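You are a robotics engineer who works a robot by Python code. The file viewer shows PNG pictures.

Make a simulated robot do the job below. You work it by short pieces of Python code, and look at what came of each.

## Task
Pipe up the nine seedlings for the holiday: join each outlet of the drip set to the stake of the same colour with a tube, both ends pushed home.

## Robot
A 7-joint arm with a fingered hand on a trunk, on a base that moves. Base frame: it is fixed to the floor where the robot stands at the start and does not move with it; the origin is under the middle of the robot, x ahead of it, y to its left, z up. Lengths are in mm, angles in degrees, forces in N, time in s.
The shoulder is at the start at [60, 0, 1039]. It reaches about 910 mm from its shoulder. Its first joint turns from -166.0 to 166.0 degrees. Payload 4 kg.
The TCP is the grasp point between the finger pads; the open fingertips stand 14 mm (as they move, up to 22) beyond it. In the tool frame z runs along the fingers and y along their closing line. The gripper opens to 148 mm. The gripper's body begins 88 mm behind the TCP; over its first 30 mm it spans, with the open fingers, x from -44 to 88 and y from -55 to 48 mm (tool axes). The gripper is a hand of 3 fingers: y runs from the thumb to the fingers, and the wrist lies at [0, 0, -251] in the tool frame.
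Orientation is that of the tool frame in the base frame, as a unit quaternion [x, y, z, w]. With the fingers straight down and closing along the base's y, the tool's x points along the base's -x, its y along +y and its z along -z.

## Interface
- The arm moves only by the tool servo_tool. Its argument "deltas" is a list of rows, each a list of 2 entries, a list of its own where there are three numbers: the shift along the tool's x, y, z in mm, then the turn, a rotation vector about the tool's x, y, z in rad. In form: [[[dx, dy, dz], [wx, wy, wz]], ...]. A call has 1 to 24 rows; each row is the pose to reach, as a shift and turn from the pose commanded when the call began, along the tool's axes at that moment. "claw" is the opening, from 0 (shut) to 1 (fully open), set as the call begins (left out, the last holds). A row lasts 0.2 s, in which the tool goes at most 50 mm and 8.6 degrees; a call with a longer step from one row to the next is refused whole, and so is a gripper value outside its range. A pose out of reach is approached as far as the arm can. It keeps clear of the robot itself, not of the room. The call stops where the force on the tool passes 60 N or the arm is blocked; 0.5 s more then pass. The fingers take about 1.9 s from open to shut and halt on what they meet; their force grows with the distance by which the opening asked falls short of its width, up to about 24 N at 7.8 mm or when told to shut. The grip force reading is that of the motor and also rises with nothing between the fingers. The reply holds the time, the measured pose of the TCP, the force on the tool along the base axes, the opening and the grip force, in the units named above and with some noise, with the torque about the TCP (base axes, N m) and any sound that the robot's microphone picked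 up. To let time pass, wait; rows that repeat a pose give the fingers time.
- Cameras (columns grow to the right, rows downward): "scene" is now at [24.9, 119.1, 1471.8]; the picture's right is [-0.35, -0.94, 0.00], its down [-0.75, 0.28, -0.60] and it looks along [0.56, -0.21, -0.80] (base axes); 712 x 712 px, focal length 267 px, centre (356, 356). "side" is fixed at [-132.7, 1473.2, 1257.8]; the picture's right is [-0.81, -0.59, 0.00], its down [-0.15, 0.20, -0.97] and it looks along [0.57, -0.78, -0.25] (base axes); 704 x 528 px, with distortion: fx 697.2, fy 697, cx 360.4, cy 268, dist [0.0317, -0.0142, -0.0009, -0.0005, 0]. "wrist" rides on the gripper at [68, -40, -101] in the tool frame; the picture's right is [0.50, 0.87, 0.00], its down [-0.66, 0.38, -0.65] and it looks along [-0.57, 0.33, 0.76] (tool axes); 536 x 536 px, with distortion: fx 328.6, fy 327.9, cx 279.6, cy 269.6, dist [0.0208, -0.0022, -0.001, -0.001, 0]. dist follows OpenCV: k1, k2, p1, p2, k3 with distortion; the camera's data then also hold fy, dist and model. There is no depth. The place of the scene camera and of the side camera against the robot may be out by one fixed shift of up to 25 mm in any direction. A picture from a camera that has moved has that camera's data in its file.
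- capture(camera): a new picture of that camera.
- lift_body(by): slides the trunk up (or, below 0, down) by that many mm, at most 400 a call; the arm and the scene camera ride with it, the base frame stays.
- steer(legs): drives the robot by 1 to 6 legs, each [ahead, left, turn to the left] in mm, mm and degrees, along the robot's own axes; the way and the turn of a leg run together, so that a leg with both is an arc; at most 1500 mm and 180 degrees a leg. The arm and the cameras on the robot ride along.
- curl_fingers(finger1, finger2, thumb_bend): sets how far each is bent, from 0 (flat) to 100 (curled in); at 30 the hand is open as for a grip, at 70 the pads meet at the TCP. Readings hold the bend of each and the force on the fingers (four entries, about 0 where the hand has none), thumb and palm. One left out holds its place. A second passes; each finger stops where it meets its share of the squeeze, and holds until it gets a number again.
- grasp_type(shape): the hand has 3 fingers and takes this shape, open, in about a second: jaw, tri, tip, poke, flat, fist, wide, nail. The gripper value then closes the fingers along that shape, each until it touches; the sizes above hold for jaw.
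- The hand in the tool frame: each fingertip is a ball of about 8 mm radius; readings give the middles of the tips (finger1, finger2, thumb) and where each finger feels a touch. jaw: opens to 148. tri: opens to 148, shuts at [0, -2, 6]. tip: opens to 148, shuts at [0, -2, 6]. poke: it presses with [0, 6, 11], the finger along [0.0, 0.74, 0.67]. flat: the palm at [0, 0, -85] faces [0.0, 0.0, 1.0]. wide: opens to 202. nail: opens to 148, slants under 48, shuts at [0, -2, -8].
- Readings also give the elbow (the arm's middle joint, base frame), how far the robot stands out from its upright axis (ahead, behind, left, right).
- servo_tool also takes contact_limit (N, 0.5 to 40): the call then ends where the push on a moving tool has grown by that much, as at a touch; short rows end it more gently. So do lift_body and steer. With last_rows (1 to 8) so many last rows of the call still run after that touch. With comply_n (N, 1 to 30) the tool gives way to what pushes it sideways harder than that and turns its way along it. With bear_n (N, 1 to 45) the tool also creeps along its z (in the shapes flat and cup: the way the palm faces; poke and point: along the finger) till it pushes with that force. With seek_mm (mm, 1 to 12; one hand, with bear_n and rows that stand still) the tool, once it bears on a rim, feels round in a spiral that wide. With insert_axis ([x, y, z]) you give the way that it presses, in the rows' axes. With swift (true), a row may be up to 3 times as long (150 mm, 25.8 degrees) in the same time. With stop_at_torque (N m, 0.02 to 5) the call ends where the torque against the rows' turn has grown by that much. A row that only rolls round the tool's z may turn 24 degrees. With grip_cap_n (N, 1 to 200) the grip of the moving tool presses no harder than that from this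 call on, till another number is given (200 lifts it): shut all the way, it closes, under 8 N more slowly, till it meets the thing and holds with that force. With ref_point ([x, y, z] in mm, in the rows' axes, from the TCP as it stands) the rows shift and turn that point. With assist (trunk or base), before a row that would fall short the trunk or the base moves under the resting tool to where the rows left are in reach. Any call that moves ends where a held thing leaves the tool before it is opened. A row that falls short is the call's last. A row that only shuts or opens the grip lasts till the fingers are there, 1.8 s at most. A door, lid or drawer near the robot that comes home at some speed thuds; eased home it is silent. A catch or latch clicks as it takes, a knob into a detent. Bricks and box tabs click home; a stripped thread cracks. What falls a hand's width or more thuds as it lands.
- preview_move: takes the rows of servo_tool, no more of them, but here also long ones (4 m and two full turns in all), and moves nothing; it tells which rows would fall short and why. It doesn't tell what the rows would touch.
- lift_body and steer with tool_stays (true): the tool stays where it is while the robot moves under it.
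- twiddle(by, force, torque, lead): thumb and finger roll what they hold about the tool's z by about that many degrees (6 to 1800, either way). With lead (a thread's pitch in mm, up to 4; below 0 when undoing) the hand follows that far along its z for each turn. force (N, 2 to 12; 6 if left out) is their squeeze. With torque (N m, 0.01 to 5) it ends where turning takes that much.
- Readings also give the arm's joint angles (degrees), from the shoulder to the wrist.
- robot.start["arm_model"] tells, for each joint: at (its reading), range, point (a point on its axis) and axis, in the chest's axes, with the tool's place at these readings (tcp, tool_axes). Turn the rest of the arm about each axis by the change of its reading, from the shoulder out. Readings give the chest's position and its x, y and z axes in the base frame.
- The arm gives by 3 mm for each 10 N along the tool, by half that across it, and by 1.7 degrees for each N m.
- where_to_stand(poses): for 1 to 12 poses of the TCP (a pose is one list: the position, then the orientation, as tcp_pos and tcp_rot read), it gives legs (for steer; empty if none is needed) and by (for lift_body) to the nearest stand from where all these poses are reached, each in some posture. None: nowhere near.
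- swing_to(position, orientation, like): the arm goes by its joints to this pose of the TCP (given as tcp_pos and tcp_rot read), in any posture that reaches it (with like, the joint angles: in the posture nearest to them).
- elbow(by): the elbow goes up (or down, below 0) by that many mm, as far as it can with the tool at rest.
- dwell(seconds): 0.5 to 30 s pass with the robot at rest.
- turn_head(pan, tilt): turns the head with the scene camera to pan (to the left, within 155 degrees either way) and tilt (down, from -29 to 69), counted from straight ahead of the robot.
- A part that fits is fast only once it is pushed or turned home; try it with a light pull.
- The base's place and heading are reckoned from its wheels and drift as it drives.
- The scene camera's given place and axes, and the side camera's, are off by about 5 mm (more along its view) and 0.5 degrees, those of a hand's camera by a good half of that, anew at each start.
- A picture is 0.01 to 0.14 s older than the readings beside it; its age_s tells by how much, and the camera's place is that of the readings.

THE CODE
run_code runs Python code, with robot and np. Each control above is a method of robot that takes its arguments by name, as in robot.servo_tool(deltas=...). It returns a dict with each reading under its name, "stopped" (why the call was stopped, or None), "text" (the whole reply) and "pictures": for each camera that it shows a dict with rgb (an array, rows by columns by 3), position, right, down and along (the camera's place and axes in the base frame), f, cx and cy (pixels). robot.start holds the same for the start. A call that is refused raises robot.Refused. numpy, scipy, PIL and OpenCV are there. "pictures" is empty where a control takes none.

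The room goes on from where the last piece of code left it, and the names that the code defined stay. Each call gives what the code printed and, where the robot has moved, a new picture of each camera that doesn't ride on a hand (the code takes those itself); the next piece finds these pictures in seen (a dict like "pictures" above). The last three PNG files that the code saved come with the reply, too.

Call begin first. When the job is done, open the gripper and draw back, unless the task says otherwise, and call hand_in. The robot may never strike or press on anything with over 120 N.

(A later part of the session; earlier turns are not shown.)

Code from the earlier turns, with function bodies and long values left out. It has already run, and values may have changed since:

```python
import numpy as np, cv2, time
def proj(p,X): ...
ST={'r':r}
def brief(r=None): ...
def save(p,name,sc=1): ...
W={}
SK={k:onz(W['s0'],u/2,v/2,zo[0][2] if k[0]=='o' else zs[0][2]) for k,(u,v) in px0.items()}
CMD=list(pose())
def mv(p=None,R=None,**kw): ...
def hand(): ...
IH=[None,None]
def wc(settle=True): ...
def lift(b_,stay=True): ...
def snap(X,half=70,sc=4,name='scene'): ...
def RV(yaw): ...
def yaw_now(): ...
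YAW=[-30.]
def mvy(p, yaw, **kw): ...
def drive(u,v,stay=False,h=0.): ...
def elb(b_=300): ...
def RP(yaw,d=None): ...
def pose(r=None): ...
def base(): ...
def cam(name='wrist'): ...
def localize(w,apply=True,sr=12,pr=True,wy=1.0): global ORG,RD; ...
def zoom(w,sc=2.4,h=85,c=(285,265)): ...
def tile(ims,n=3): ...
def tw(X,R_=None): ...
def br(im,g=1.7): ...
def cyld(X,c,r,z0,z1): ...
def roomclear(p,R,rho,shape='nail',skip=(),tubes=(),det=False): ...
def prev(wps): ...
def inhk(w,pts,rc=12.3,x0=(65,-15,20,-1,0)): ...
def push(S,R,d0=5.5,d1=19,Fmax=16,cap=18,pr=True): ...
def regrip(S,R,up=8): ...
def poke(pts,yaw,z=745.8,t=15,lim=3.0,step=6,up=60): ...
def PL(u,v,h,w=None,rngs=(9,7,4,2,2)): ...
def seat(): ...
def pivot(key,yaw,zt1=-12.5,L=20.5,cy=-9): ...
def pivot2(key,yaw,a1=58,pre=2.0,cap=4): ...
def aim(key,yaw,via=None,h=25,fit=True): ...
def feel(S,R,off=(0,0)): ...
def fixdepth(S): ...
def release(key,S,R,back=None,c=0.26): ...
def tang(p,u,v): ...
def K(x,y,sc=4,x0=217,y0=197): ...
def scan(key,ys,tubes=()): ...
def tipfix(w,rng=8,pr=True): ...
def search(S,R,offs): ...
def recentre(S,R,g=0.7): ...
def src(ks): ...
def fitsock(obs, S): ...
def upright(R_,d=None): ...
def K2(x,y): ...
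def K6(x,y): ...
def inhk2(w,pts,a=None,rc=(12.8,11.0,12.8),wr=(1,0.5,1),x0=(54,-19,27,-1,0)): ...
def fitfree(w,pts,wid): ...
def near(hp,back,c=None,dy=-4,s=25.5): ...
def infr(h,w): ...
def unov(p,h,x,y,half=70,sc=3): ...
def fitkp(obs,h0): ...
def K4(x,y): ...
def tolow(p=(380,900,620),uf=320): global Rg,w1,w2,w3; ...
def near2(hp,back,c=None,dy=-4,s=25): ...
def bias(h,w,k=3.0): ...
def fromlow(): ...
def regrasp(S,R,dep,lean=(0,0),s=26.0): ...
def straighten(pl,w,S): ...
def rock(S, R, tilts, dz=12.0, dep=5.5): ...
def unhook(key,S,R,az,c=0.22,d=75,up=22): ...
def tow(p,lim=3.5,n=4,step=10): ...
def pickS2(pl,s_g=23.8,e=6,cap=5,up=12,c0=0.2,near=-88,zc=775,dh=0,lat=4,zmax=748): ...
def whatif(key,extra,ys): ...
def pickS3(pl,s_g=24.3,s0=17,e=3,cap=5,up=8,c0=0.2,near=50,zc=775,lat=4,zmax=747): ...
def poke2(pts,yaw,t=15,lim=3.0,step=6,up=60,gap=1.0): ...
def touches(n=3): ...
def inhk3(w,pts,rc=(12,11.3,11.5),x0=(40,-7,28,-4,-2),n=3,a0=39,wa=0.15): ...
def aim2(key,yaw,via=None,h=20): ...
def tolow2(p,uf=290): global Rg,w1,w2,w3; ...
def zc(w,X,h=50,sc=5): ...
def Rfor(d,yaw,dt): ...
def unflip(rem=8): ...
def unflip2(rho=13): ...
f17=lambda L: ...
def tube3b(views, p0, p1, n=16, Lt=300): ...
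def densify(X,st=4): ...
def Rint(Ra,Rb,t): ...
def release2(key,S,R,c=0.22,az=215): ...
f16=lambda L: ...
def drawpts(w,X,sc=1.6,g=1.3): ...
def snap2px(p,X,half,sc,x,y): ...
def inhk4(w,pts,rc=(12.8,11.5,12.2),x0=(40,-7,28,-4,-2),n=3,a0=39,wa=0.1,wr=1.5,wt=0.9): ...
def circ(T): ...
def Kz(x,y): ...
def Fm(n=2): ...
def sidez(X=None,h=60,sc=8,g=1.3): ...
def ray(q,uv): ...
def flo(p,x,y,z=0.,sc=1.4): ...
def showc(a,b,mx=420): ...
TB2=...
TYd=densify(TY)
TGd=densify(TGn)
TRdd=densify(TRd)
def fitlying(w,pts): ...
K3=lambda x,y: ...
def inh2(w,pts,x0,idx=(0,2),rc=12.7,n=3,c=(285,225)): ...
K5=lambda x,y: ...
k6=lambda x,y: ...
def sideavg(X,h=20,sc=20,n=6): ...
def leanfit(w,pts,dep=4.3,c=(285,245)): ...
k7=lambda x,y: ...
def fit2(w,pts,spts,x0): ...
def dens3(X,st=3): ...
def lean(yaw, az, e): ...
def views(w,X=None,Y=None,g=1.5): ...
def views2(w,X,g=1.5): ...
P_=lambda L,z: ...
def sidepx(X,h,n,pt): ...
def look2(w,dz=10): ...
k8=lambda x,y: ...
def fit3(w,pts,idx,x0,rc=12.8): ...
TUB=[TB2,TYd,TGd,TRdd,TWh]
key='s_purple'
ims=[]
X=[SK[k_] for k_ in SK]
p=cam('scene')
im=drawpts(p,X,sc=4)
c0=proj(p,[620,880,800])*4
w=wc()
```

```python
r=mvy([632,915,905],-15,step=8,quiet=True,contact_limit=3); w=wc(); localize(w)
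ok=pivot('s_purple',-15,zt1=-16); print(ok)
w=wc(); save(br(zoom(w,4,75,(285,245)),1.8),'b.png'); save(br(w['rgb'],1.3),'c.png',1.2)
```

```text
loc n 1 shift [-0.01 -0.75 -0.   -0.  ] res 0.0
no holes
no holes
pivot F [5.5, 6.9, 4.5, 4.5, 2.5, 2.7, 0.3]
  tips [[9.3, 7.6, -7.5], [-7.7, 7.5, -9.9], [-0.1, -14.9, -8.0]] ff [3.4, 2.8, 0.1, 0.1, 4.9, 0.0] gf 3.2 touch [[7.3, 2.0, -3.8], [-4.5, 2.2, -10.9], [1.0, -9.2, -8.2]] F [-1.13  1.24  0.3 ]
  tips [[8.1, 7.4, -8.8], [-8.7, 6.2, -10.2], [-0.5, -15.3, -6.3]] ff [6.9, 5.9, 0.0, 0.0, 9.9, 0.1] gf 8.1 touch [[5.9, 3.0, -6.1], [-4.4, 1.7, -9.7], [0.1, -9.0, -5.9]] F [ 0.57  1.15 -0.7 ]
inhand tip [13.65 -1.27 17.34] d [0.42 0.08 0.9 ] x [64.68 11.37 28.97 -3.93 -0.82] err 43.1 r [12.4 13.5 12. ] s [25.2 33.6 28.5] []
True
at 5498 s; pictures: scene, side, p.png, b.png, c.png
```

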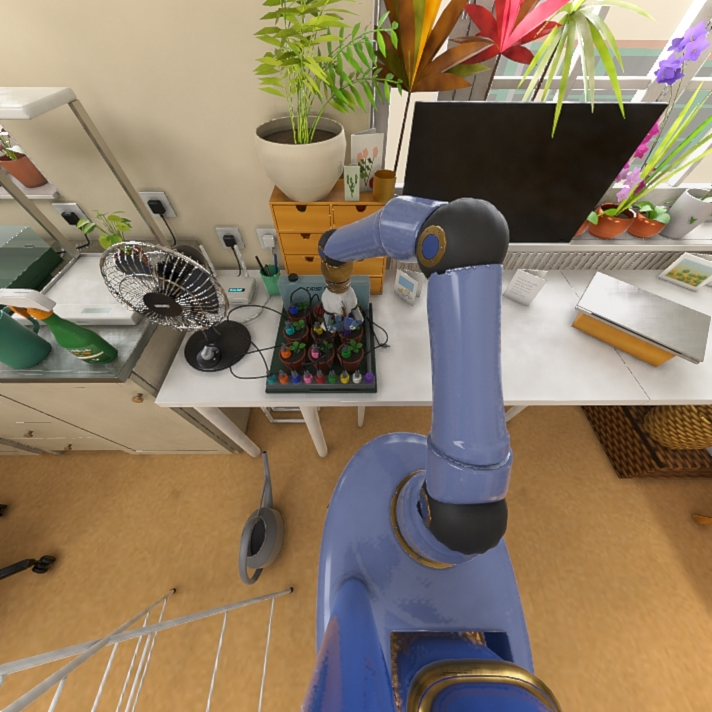

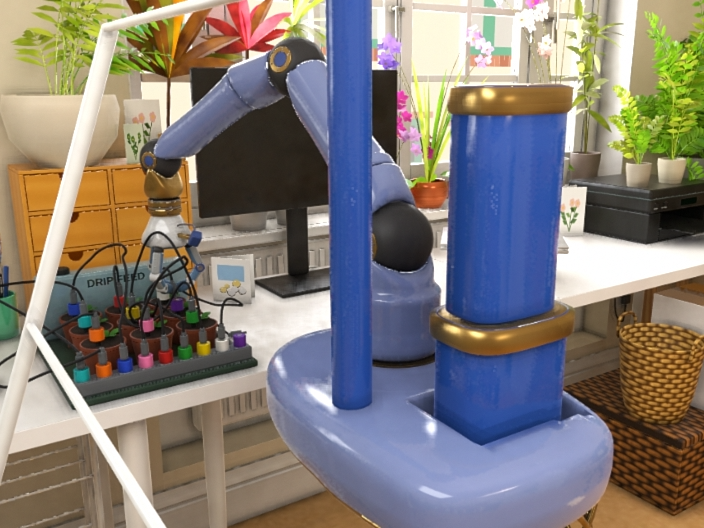

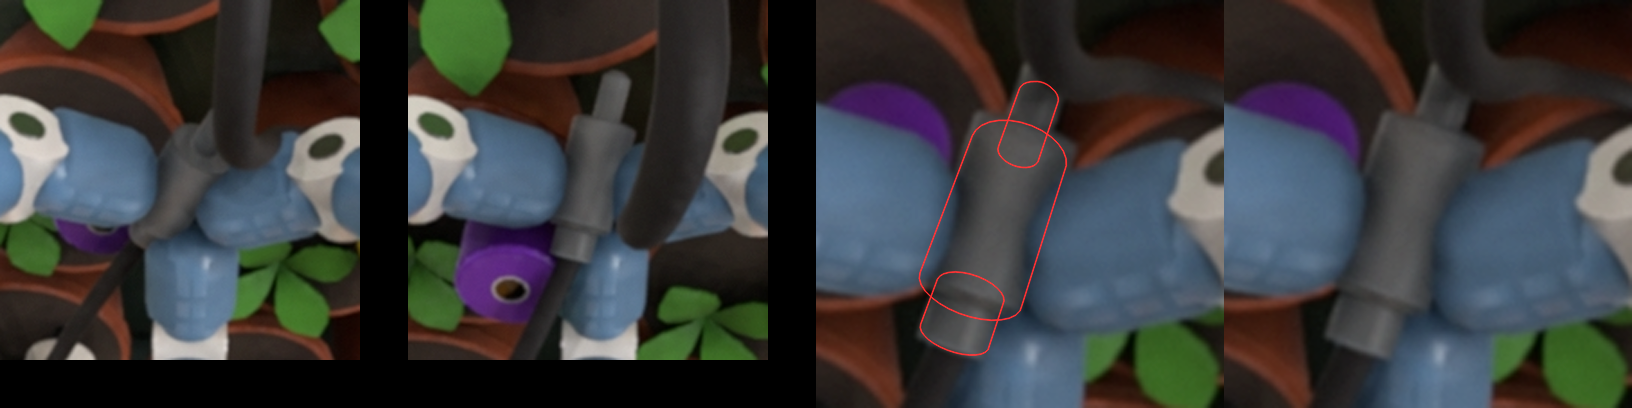

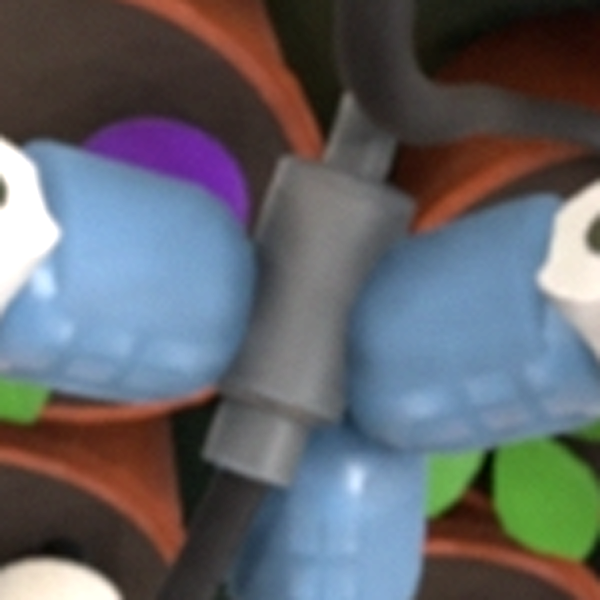

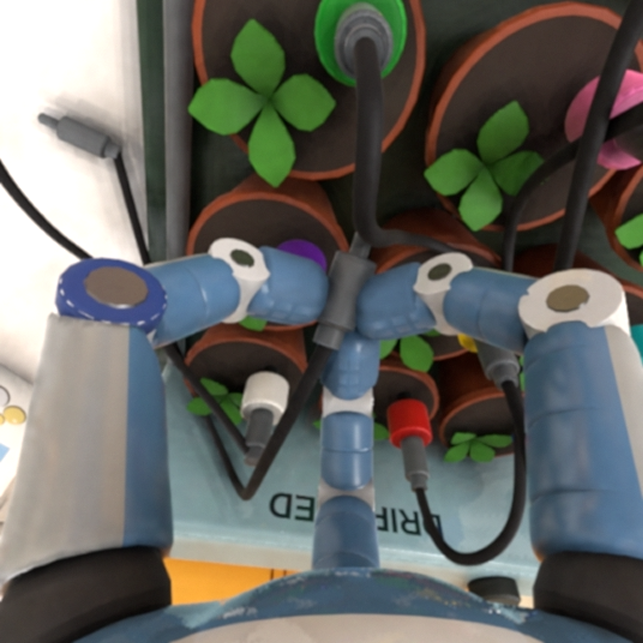

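```python
ims=[]
r=mvy([634,905,CMD[0][2]],-15,step=6,quiet=True,contact_limit=3)
r=mvy([655,830,905],-20,step=10,quiet=True,contact_limit=3); ims.append(snap([650,780,800],55,6))
r=mvy([680,700,900],-30,step=10,quiet=True,contact_limit=3); ims.append(snap([650,760,800],55,6))
r=mvy([660,590,880],-30,step=10,quiet=True,contact_limit=3); ims.append(snap([650,700,800],55,6)); ims.append(snap([640,700,820],110,3,'side')); hand()
save(tile(ims,2),'a.png'); w=wc(); save(br(zoom(w,4,75,(285,245)),1.8),'b.png')
```

```text
tips [[8.1, 7.4, -8.8], [-8.7, 6.2, -10.2], [-0.5, -15.3, -6.3]] ff [7.2, 5.9, 0.0, 0.0, 9.9, 0.0] gf 8.1 touch [[6.0, 3.4, -6.9], [-3.9, 2.1, -9.9], [1.4, -8.8, -6.7]] F [ 0.59  0.16 -1.  ]
at 5518 s; pictures: scene, side, a.png, b.png
```

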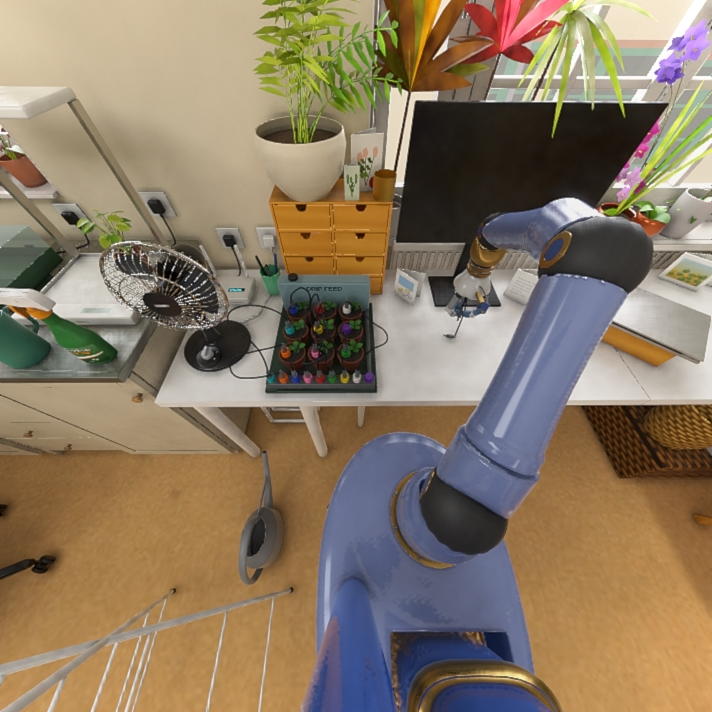

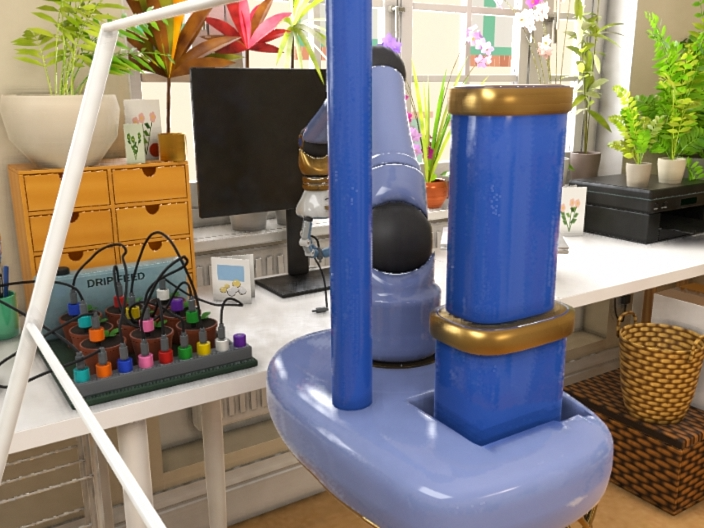

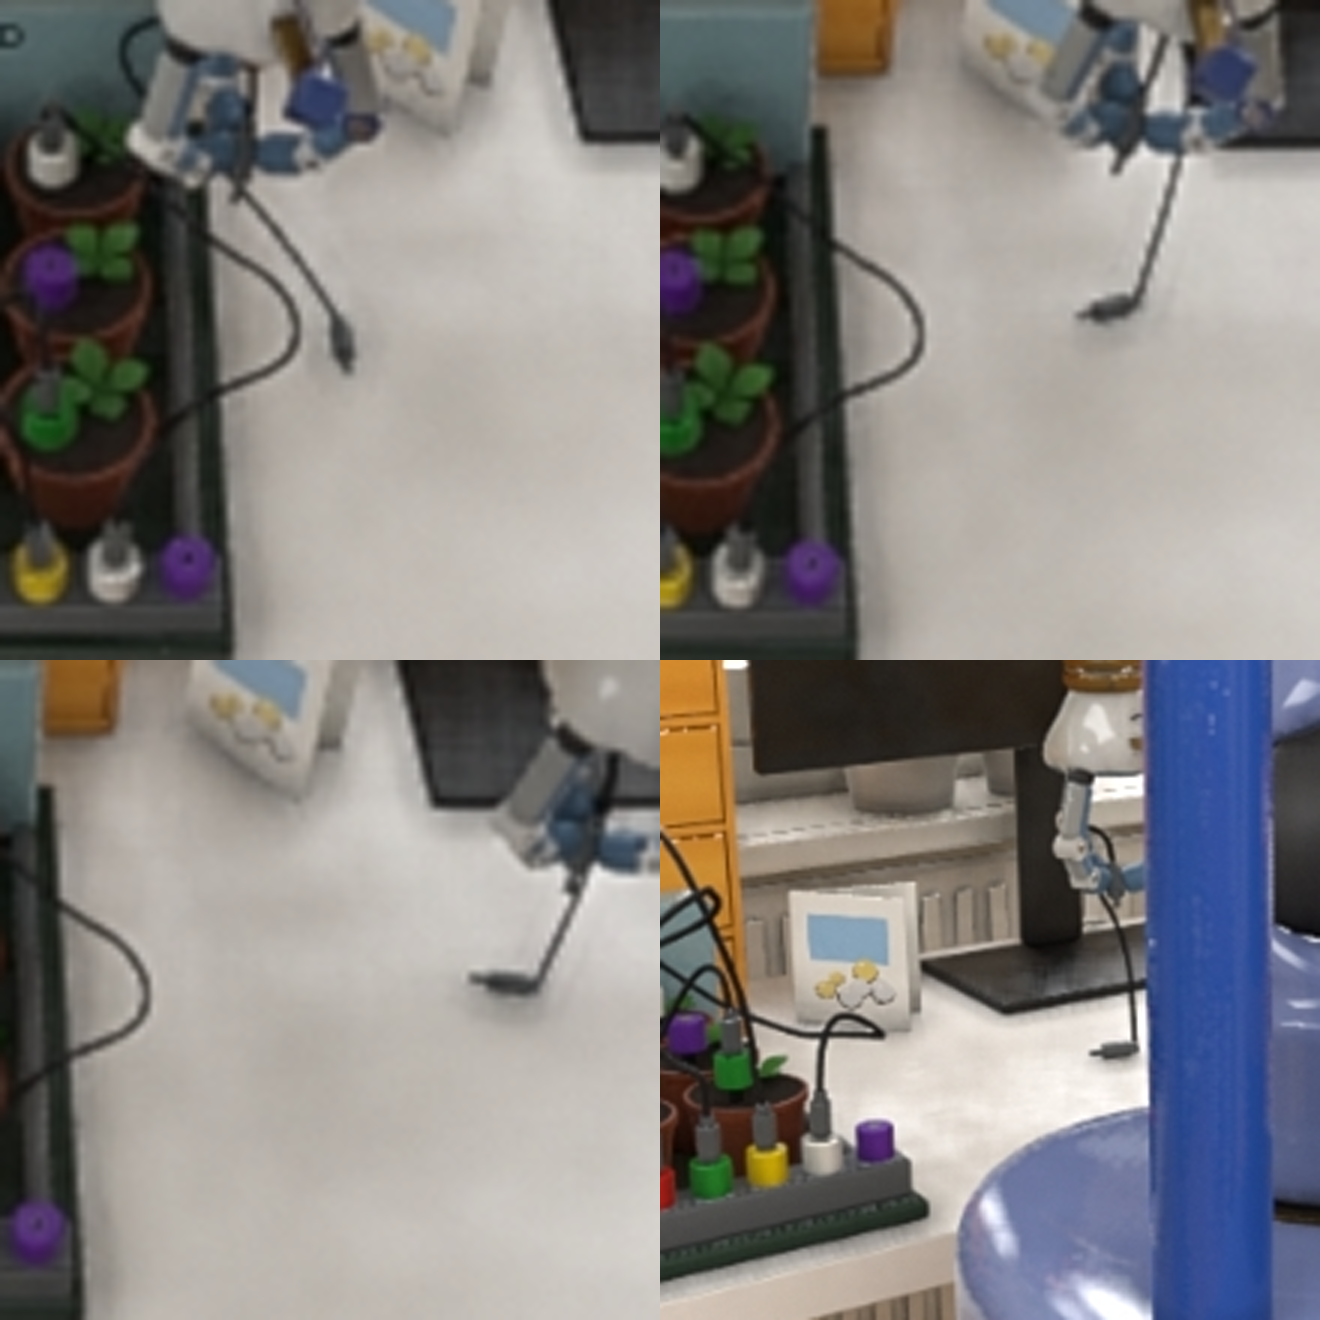

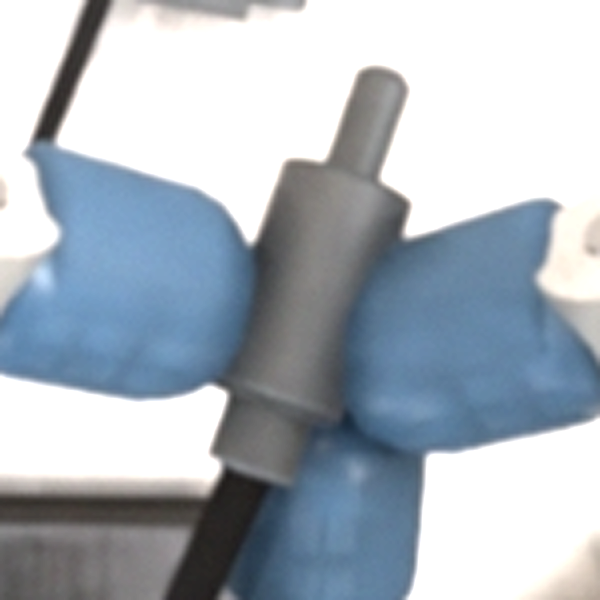

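```python
im=inhk4(w,[(0.5,K4(383,76)),(10.8,K4(347,182)),(32.3,K4(281,398)),(38.6,K4(256,465))],x0=(36,-7,29,-4,-2),a0=37); save(im,'b.png')
TWh=dens3(np.array([(499,884,825),(502,884,850),(518,877,860),(555,845,848),(595,805,830),(638,790,815),(680,812,818),(712,855,832),(724,890,850),(729,918,864)],float),5)
TUB=[TB2,TYd,TGd,TRdd,TWh]
scan('o_purple',[-30,-20,-10,0,10,20,30,45,60],tubes=TUB)
```

```text
inhand tip [22.09 -5.07 11.91] d [ 0.7  -0.06  0.72] x [45.65 -4.62 30.28 -3.27 -1.77] res [-0.4  0.3  0.4 -0.7 -0.9  0.2 -0.  -0.1 -1.3 -0.3  0.2  0.4  0.2 -0.   0.9] s [25.3 37.9 28.2] r [11.9 11.3 12.3] dist 126.8
[(-30, -8.8, 'tube4', 20, -11.6), (-20, -10.4, 'tube4', 20, -8.9), (-10, -11.1, 'tube4', 20, -6.7), (0, -9.6, 'tube4', 20, -6.9), (10, -9.8, 'tube4', 19, -5.6), (20, -10.2, 'tube4', 19, -5.9), (30, -8.3, 'tube4', 19, -5.9), (45, -5.9, 'tube4', 18, -10.0), (60, -1.7, 'plugo_white', 17, -5.7)]
at 5519 s; pictures: scene, side, b.png
```

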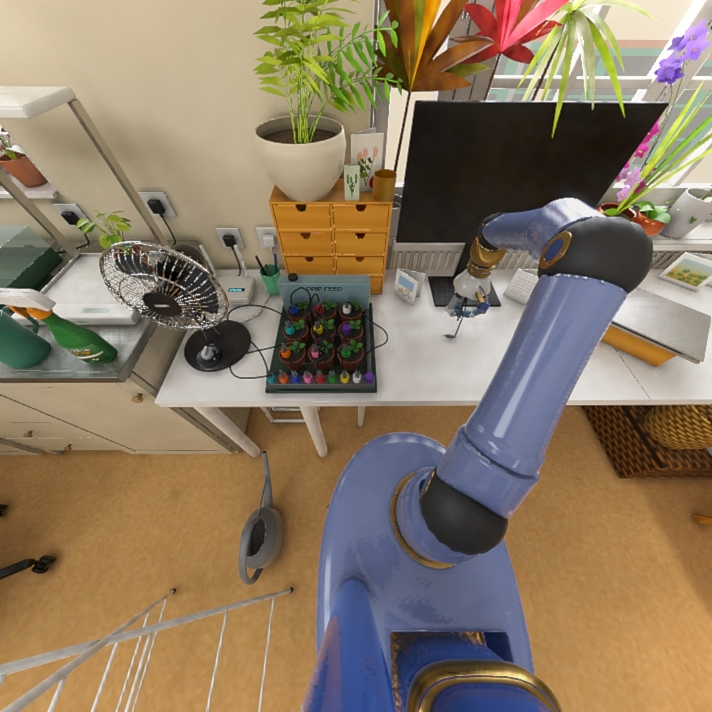

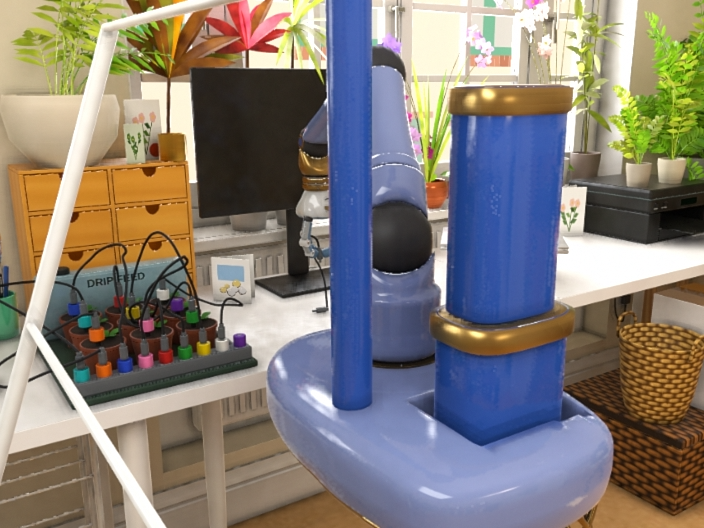

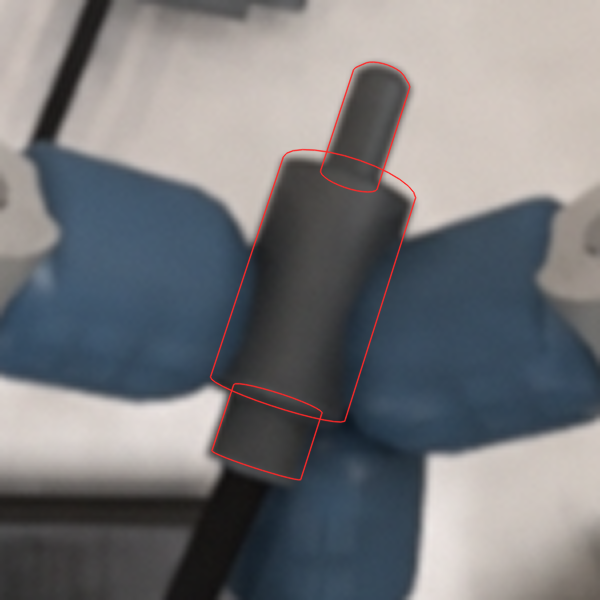

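```python
im=inhk4(w,[(0.5,K4(383,76)),(10.8,K4(346,181)),(32.3,K4(284,401)),(38.6,K4(253,466))],x0=(36,-7,29,-4,-2),a0=36,wa=0.45); save(im,'b.png')
scan('o_purple',[-20,-10,0,10,20,30,45,60,75],tubes=TUB)
scan('o_purple',[-20,-10,0,10,20,30,45,60,75],tubes=TUB[:4])
```

```text
inhand tip [23.56 -5.95  9.66] d [ 0.76 -0.09  0.65] x [40.24 -6.48 30.12 -3.25 -1.7 ] res [ 0.1 -1.   0.7 -0.6 -2.2  0.5  0.2  0.7 -1.3 -1.3  0.1  0.8 -0.2  0.4  1.9] s [24.8 38.3 27.8] r [12.  10.6 12.3] dist 124.0
[(-20, -7.5, 'tube4', 20, -11.4), (-10, -6.7, 'tube4', 20, -10.3), (0, -7.3, 'tube4', 19, -9.7), (10, -7.2, 'tube4', 19, -9.5), (20, -6.4, 'tube4', 19, -8.3), (30, -5.4, 'tube4', 18, -6.6), (45, -2.6, 'tube4', 18, -9.0), (60, 1.1, 'plugo_white', 17, -3.0), (75, 5.9, 'plugo_white', 17, 2.8)]
[(-20, -3.4, 'o_white', 4, -6.8), (-10, 0.7, 'o_white', 4, -2.2), (0, 5.1, 'o_white', 3, 1.8), (10, 4.2, 'plugo_white', 17, 5.0), (20, 1.1, 'plugo_white', 17, 0.7), (30, -1.1, 'plugo_white', 17, -3.0), (45, -1.7, 'plugo_white', 17, -5.6), (60, 1.1, 'plugo_white', 17, -3.0), (75, 5.9, 'plugo_white', 17, 2.8)]
at 5521 s; pictures: scene, side, b.png
```

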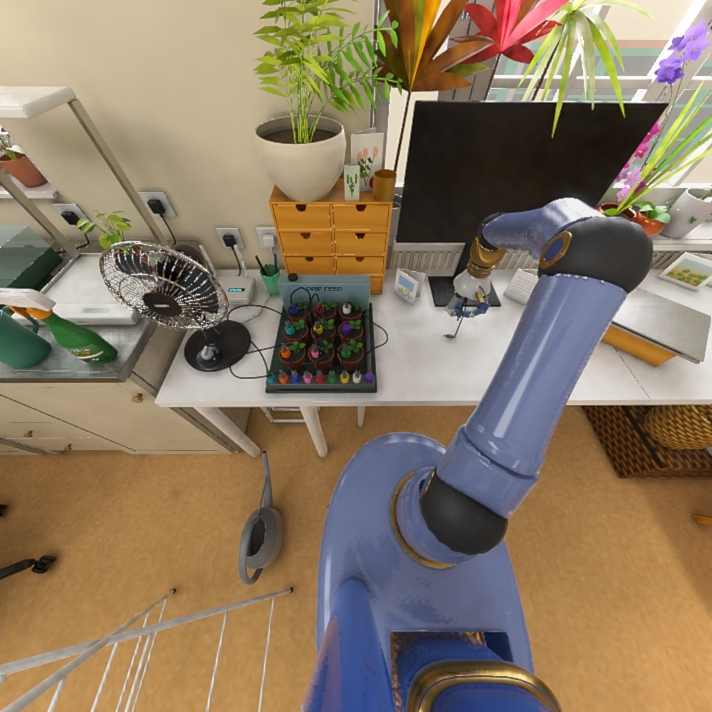

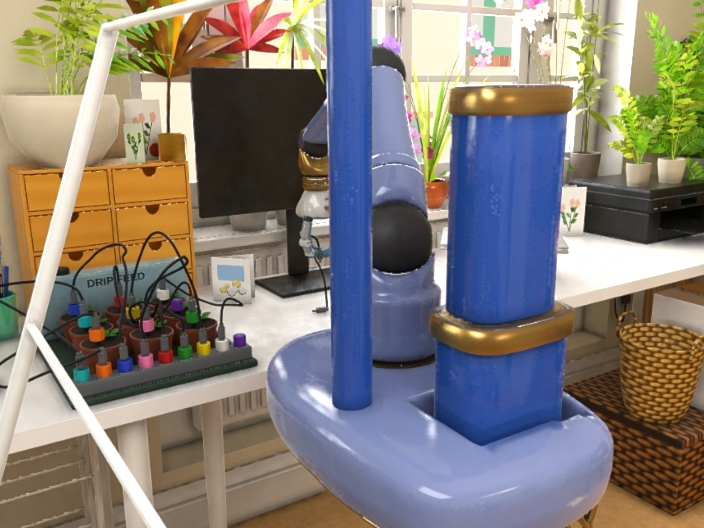

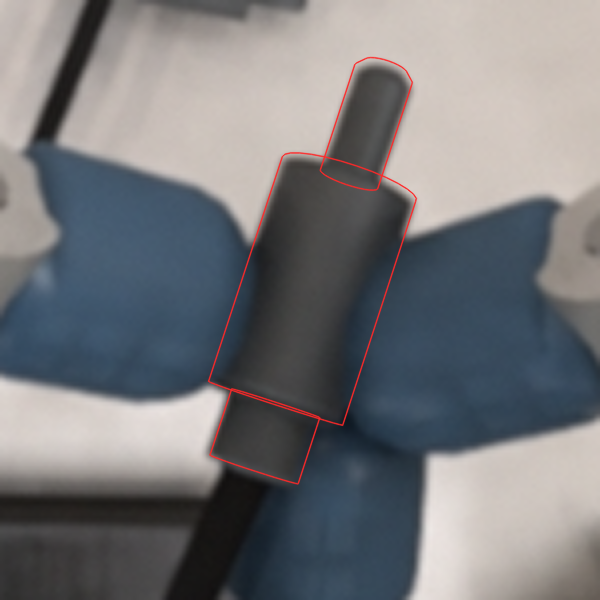

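```python
mvy([590,650,880],-10,step=14,quiet=True)
drive(-80,760,stay=True)
mvy([550,720,885],8,step=14,quiet=True); elb(200)
R=RP(8); YAW[0]=8
R0=CMD[1].copy()
r=mv([520,750,870],Rint(R0,R,0.5),ref=IH[0],step=12,astep=3); elb(200)
r=mv([495,790,845],R,ref=IH[0],step=12,astep=3); elb(200)
hand(); w=wc()
save(tile([snap([520,760,800],110,3,'side'),snap([540,760,780],66,5)],2),'a.png'); save(br(zoom(w,4,75,(285,245)),1.8),'b.png'); save(br(w['rgb'],1.3),'c.png',1.2)
```

```text
base (array([-80.18, 760.17]), -0.6388858988256096) None
t 5530.8 pos [551.23 719.17 884.25] F [0.36 0.17 0.3 ] w 9.3 gf 8.0 q [14, 46, 19, 70, -15, 66, -93] stop None 
t 5533.4 pos [536.43 758.61 890.25] F [ 0.4   0.08 -1.1 ] w 9.1 gf 8.1 q [21, 30, 24, 104, -11, 24, -92] stop None 
t 5534.2 pos [537.71 758.22 888.95] F [-0.01 -0.22 -0.3 ] w 9.1 gf 8.8 q [21, 30, 24, 104, -11, 25, -92] stop None 
t 5536.8 pos [504.25 795.79 871.65] F [-0.66  0.24 -0.3 ] w 9.0 gf 8.5 q [23, 27, 25, 132, -10, -24, -94] stop None 
t 5538.0 pos [504.48 795.78 871.65] F [ 0.14  0.18 -0.5 ] w 9.0 gf 8.0 q [12, 26, 13, 131, -19, -26, -81] stop None 
  tips [[6.9, 7.3, -8.3], [-6.4, 6.1, -9.3], [-0.5, -15.3, -6.3]] ff [7.2, 5.7, 0.0, 0.0, 9.7, 0.0] gf 8.0 touch [[4.4, 3.4, -6.5], [-2.5, 1.8, -9.3], [1.0, -10.1, -7.9]] F [ 0.14  0.18 -0.5 ]
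at 5540 s; pictures: scene, side, a.png, b.png, c.png
```

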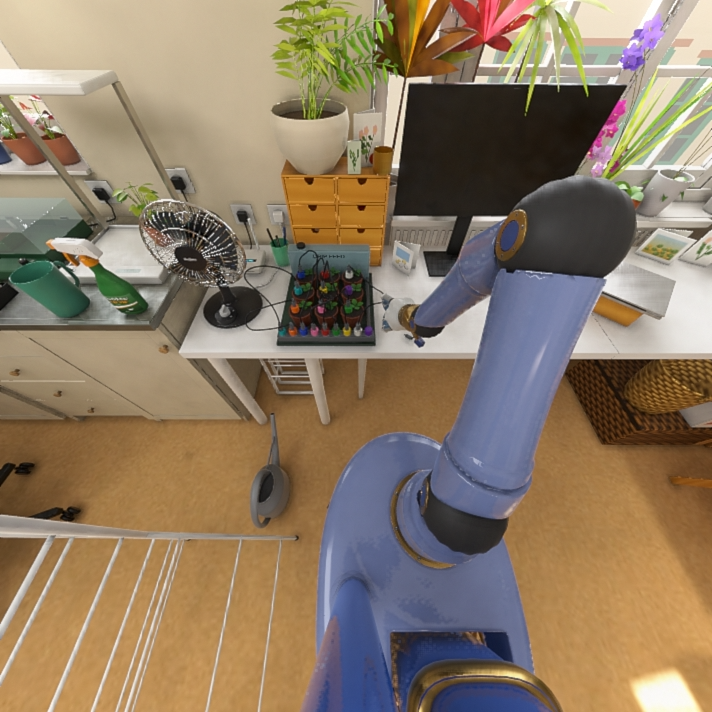

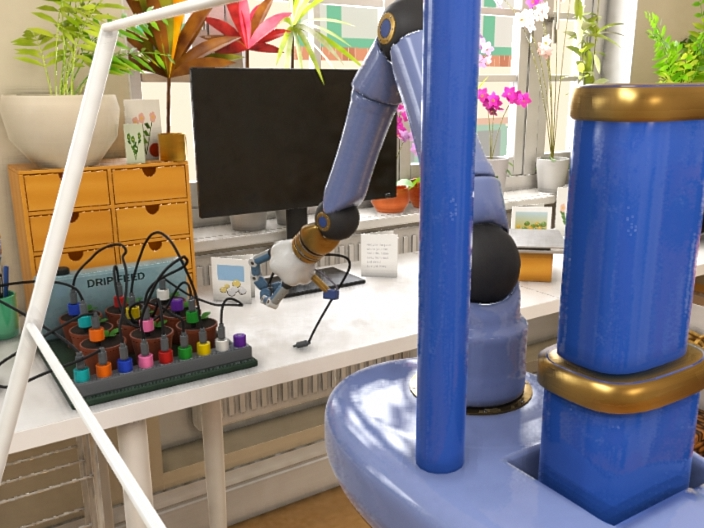

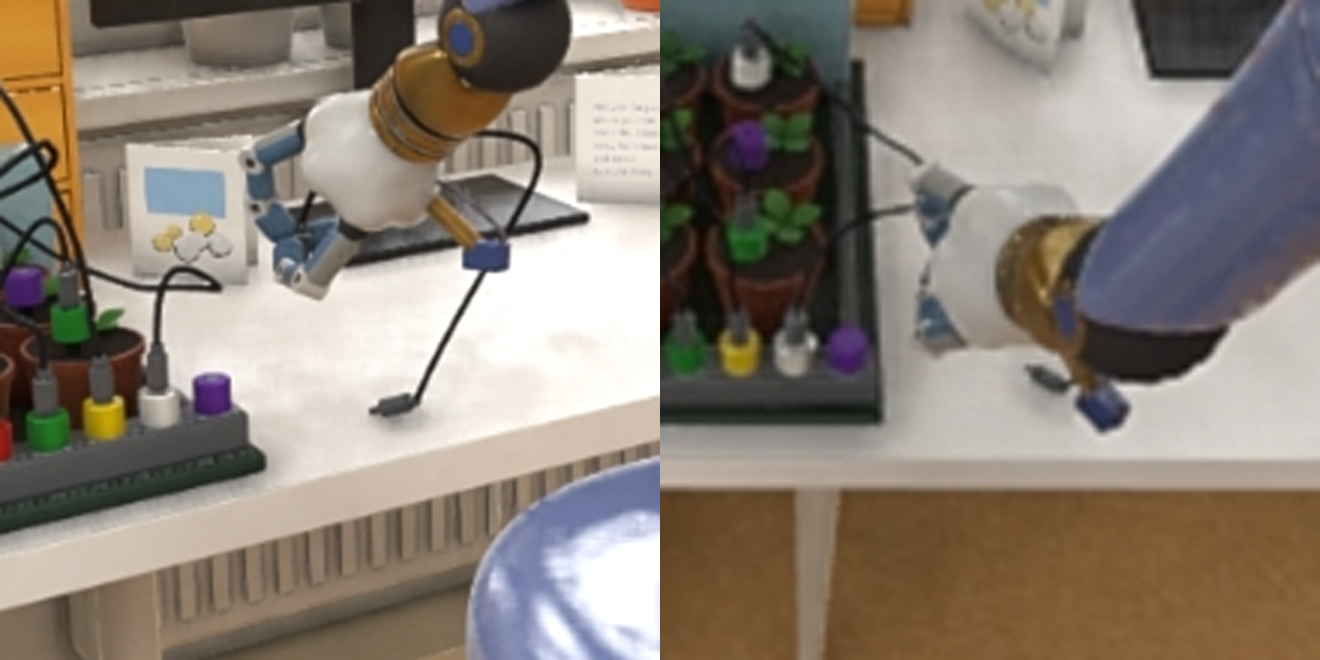

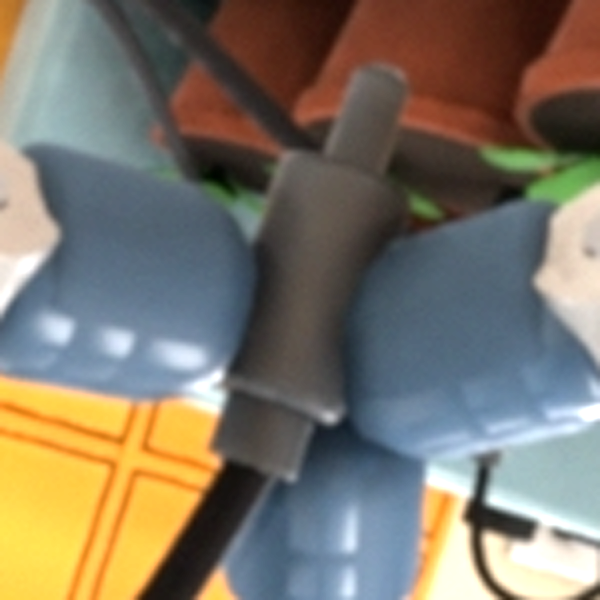

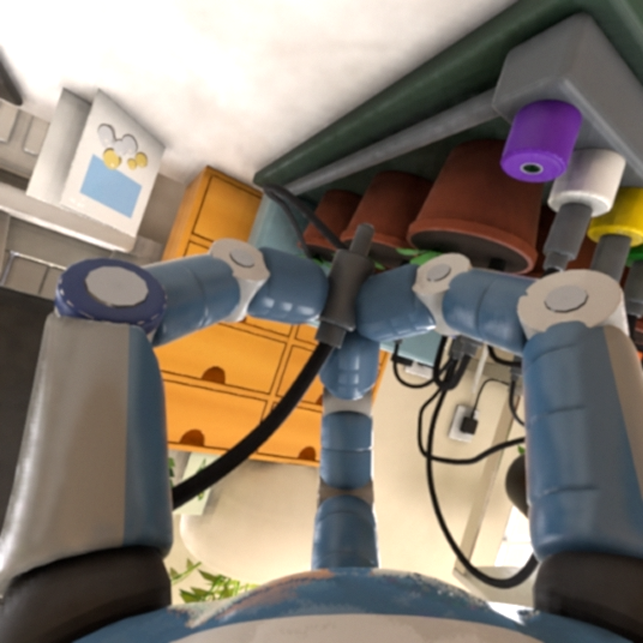

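```python
im=inhk4(w,[(0.5,K4(380,76)),(10.8,K4(344,178)),(32.3,K4(284,400)),(38.6,K4(255,467))],x0=(39,-7,29,-4,-2),a0=37,wa=0.35)
localize(w)
drive(-100,750,stay=True)
mv([497,825,835],RP(12),ref=IH[0],step=8,astep=3,quiet=True,contact_limit=4); localize(wc())
mv([498,850,826],RP(10),ref=IH[0],step=6,astep=3,quiet=True,contact_limit=4)
a1=snap([500,830,800],66,5,'side')
S,R,im=aim2('o_purple',8)
save(tile([a1,snap([500,830,800],66,5,'side')],2),'a.png'); save(im,'b.png'); save(br(W['i']['rgb'],1.3),'c.png',1.3); brief()
```

```text
inhand tip [23.06 -6.   10.41] d [ 0.73 -0.08  0.68] x [42.73 -6.58 30.16 -3.32 -2.12] res [-0.1 -1.   0.7 -0.1 -1.9  0.4  0.2  0.3 -1.2 -1.2  0.1  1.4 -0.1  0.1  2. ] s [25.1 35.9 27.7] r [12.  10.7 12.3] dist 124.9
loc n 1 shift [ 0.96  2.41  0.   -0.  ] res 0.0
base (array([-102.17,  747.71]), -0.6387099090023725) None
loc n 1 shift [0.96 0.19 0.   0.  ] res 0.0
clear (4.8, 'plugo_white', 18)
loc n 1 shift [ 0.32 -0.57 -0.    0.  ] res 0.0
loc n 1 shift [-0.54  0.63 -0.   -0.  ] res 0.0
  tips [[6.5, 6.7, -8.9], [-8.9, 6.6, -9.9], [-0.5, -15.3, -6.3]] ff [7.9, 6.3, 0.0, 0.1, 10.6, 0.0] gf 8.8 touch [[5.3, 2.8, -6.6], [-3.1, 2.3, -8.8], [1.2, -9.6, -6.8]] F [1.21 0.24 1.5 ]
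t 5556.7 pos [506.65 859.4  821.15] F [1.21 0.24 1.5 ] w 8.6 gf 8.8 q [-6, 35, 6, 124, -3, -26, -86] stop None
at 5558 s; pictures: scene, side, a.png, b.png, c.png
```

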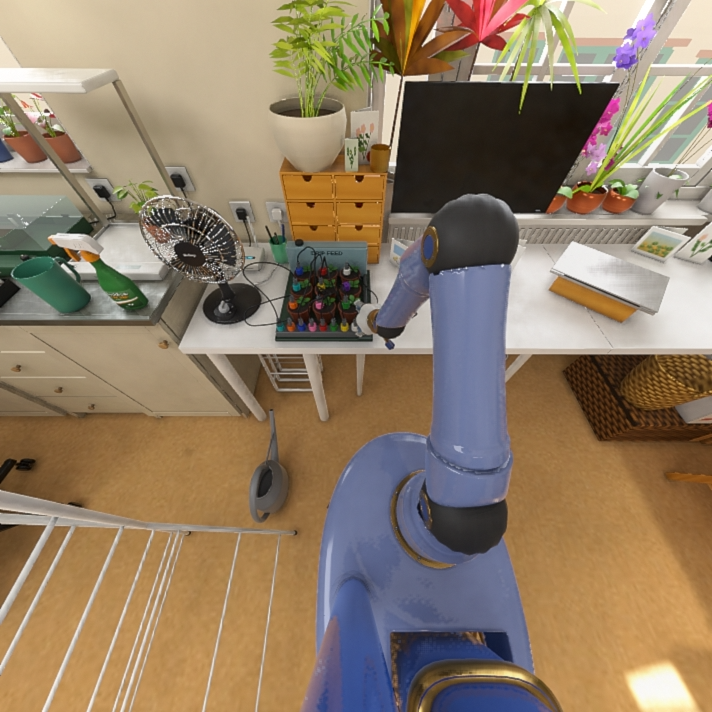

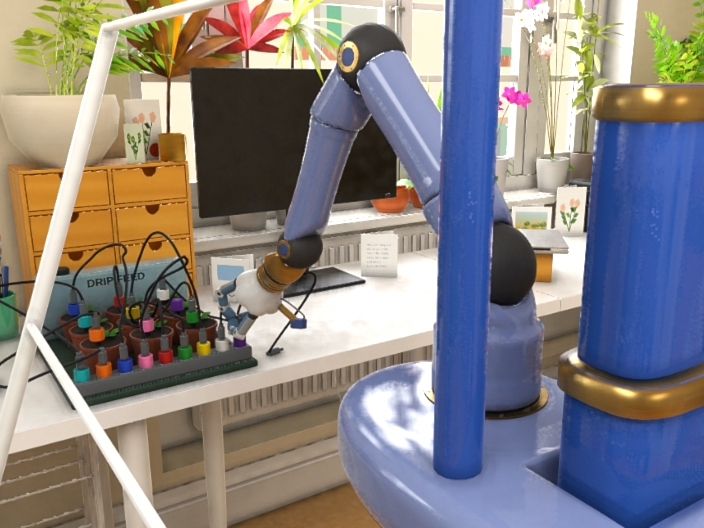

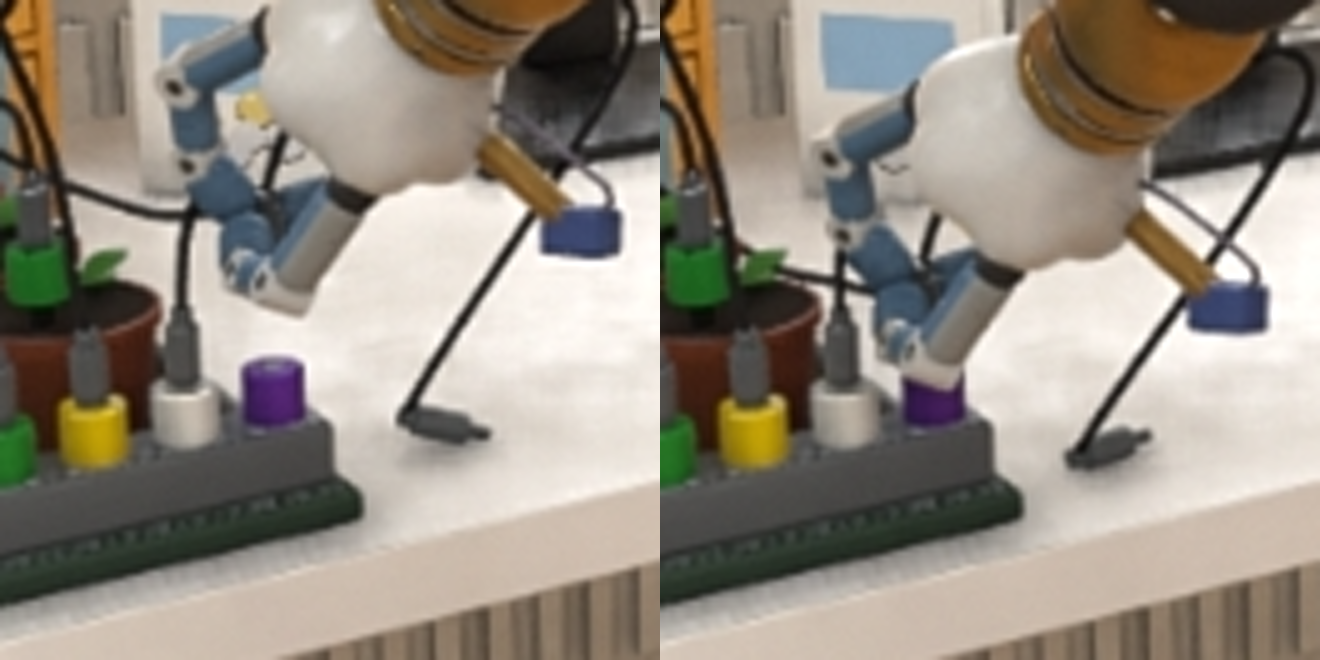

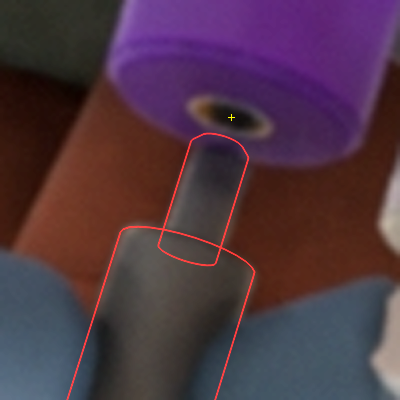

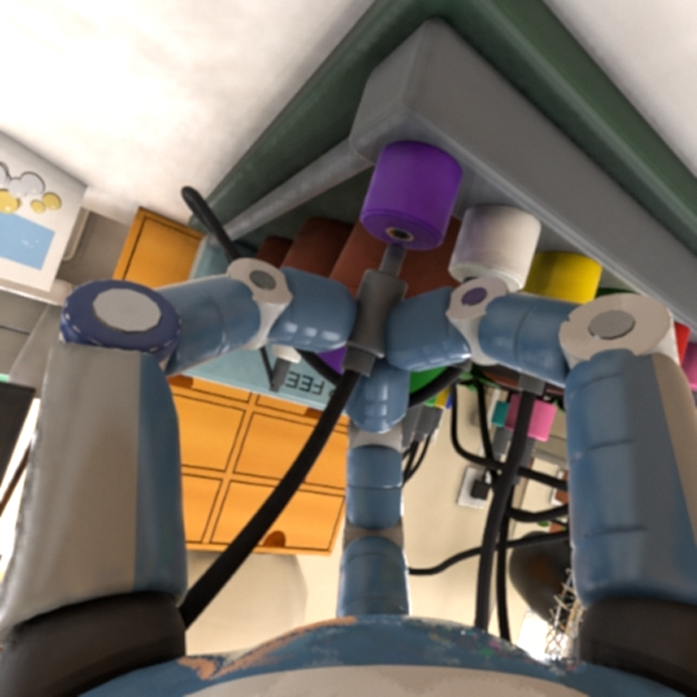

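```python
F0=Fm(); print(tw(IH[0])-S,F0)
e,im=feel(S+np.array([-0.3,0.4,0]),R); hand(); print(Fm(2)); save(im,'a.png',1.5)
```

```text
[-0.19  0.58  2.54] [0.07 0.8  1.35]
t 5562.0 pos [508.32 859.85 819.35] F [-0.18 -0.08  0.7 ] w 8.1 gf 10.8 q [-6, 36, 6, 123, -3, -26, -86] stop stopped in row 7: the force on the tool changed by as much as was asked; the commanded pose now lies on the row's line, as far along as the tool got 
tip [1.87 0.67 0.74] F [-0.18 -0.08  0.7 ]
  tips [[6.8, 7.7, -9.9], [-8.0, 5.2, -10.5], [-0.2, -13.9, -7.9]] ff [8.2, 6.3, 0.0, 0.1, 10.9, 0.0] gf 8.8 touch [[5.1, 2.5, -7.8], [-2.4, 1.9, -9.7], [1.6, -9.5, -7.7]] F [ 0.31 -0.19  1.9 ]
[ 0.21 -0.68  2.35]
at 5566 s; pictures: scene, side, a.png
```

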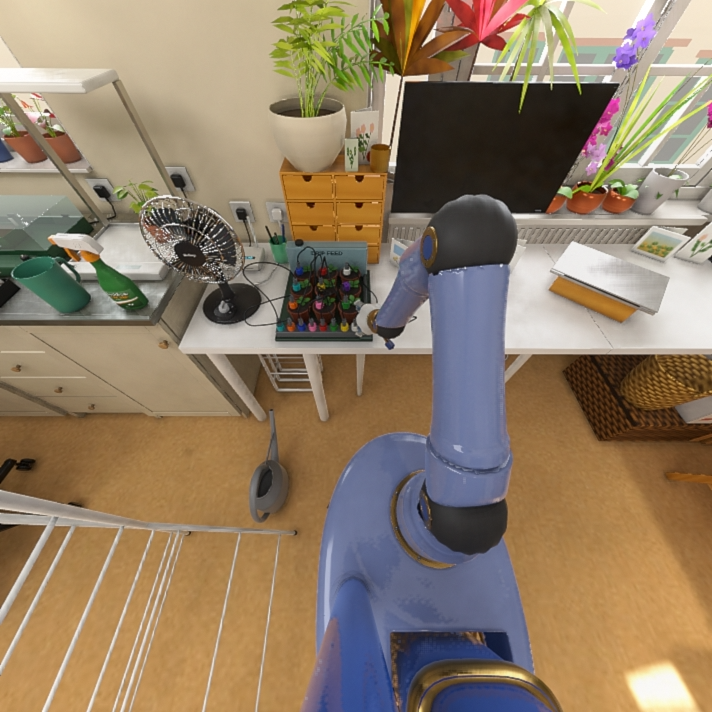

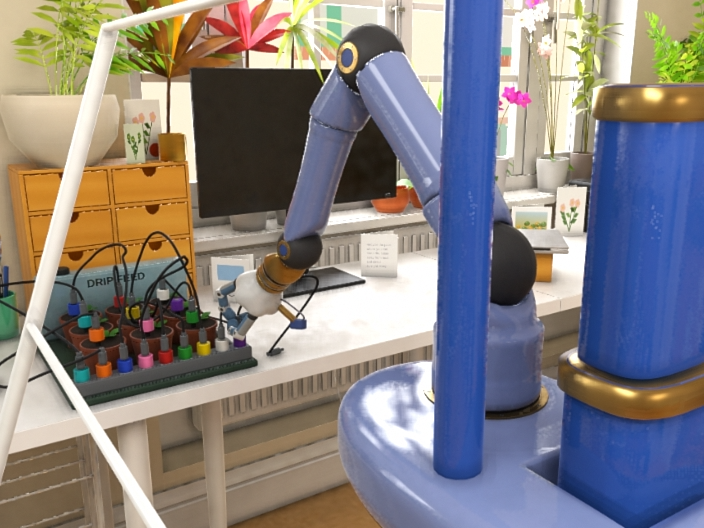

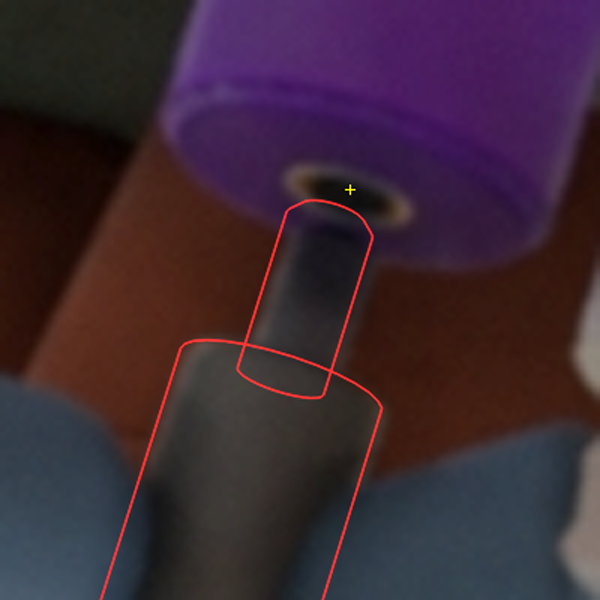

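```python
w=wc(); save(br(zoom(w,5,100,(320,235)),2.0),'a.png'); im,pf=sideavg(S+[0,10,25],h=32,sc=14,n=4); save(br(im,1.3),'b.png')
print(roomclear(pose()[0],pose()[1],(9,9,15),skip=('o_purple',),tubes=[TWh],det=True), Fm(4), ST['r']['moment'])
```

```text
{'slab': 64.97444689658687, 'tray': 50.1102450205079, 'manif': 23.89703289215241, 'pipe': 43.388985484039594, 'tank': 272.1265638277289, 'drawers': 362.1265638277289, 'fan': 361.1225269230076, 'leg': 188.20381951352005, 'o_white': 14.021054612235083, 'plugo_white': 8.407613846382919, 'o_yellow': 39.18898710304387, 'plugo_yellow': 37.84310152874418, 'o_green': 71.01474378981153, 'plugo_green': 69.92148829847423, 'o_red': 104.07114670300359, 'plugo_red': 103.66618768110564, 'o_pink': 137.9023029706149, 'plugo_pink': 137.53142081430985, 'o_blue': 172.57477935764186, 'plugo_blue': 171.9703514099659, 'o_orange': 207.1774525166874, 'plugo_orange': 206.20673272140297, 'o_teal': 241.7860854345116, 'plugo_teal': 240.44122598127927, 'pots_green': 35.28664799925128, 's_green': 44.47950084760633, 'plugs_green': 46.80374464139857, 'pots_pink': 93.94632094479917, 's_pink': 116.97551615037331, 'plugs_pink': 117.96933533267921, 'pots_orange': 170.66903796381175, 's_orange': 199.09072529235553, 'plugs_orange': 199.98502934934803, 'pots_purple': 103.43596600753499, 's_purple': 118.20176179328027, 'pots_yellow': 142.6111787027618, 's_yellow': 164.1773974426633, 'plugs_yellow': 168.30701315148352, 'pots_teal': 205.6032880904239, 's_teal': 231.78090060725563, 'plugs_teal': 234.89404262239375, 'pots_white': 184.3467446457098, 's_white': 201.28743923073378, 'plugs_white': 205.7508933941787, 'pots_red': 211.59745712431373, 's_red': 232.49433238400096, 'plugs_red': 236.8971432276473, 'pots_blue': 261.85510176518005, 's_blue': 286.20283577858834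, 'plugs_blue': 290.73190733838953, 'tube0': -9.518855694991469} [ 0.55 -0.35  2.42] [0.02, -0.01, -0.02]
at 5578 s; pictures: scene, side, a.png, b.png
```

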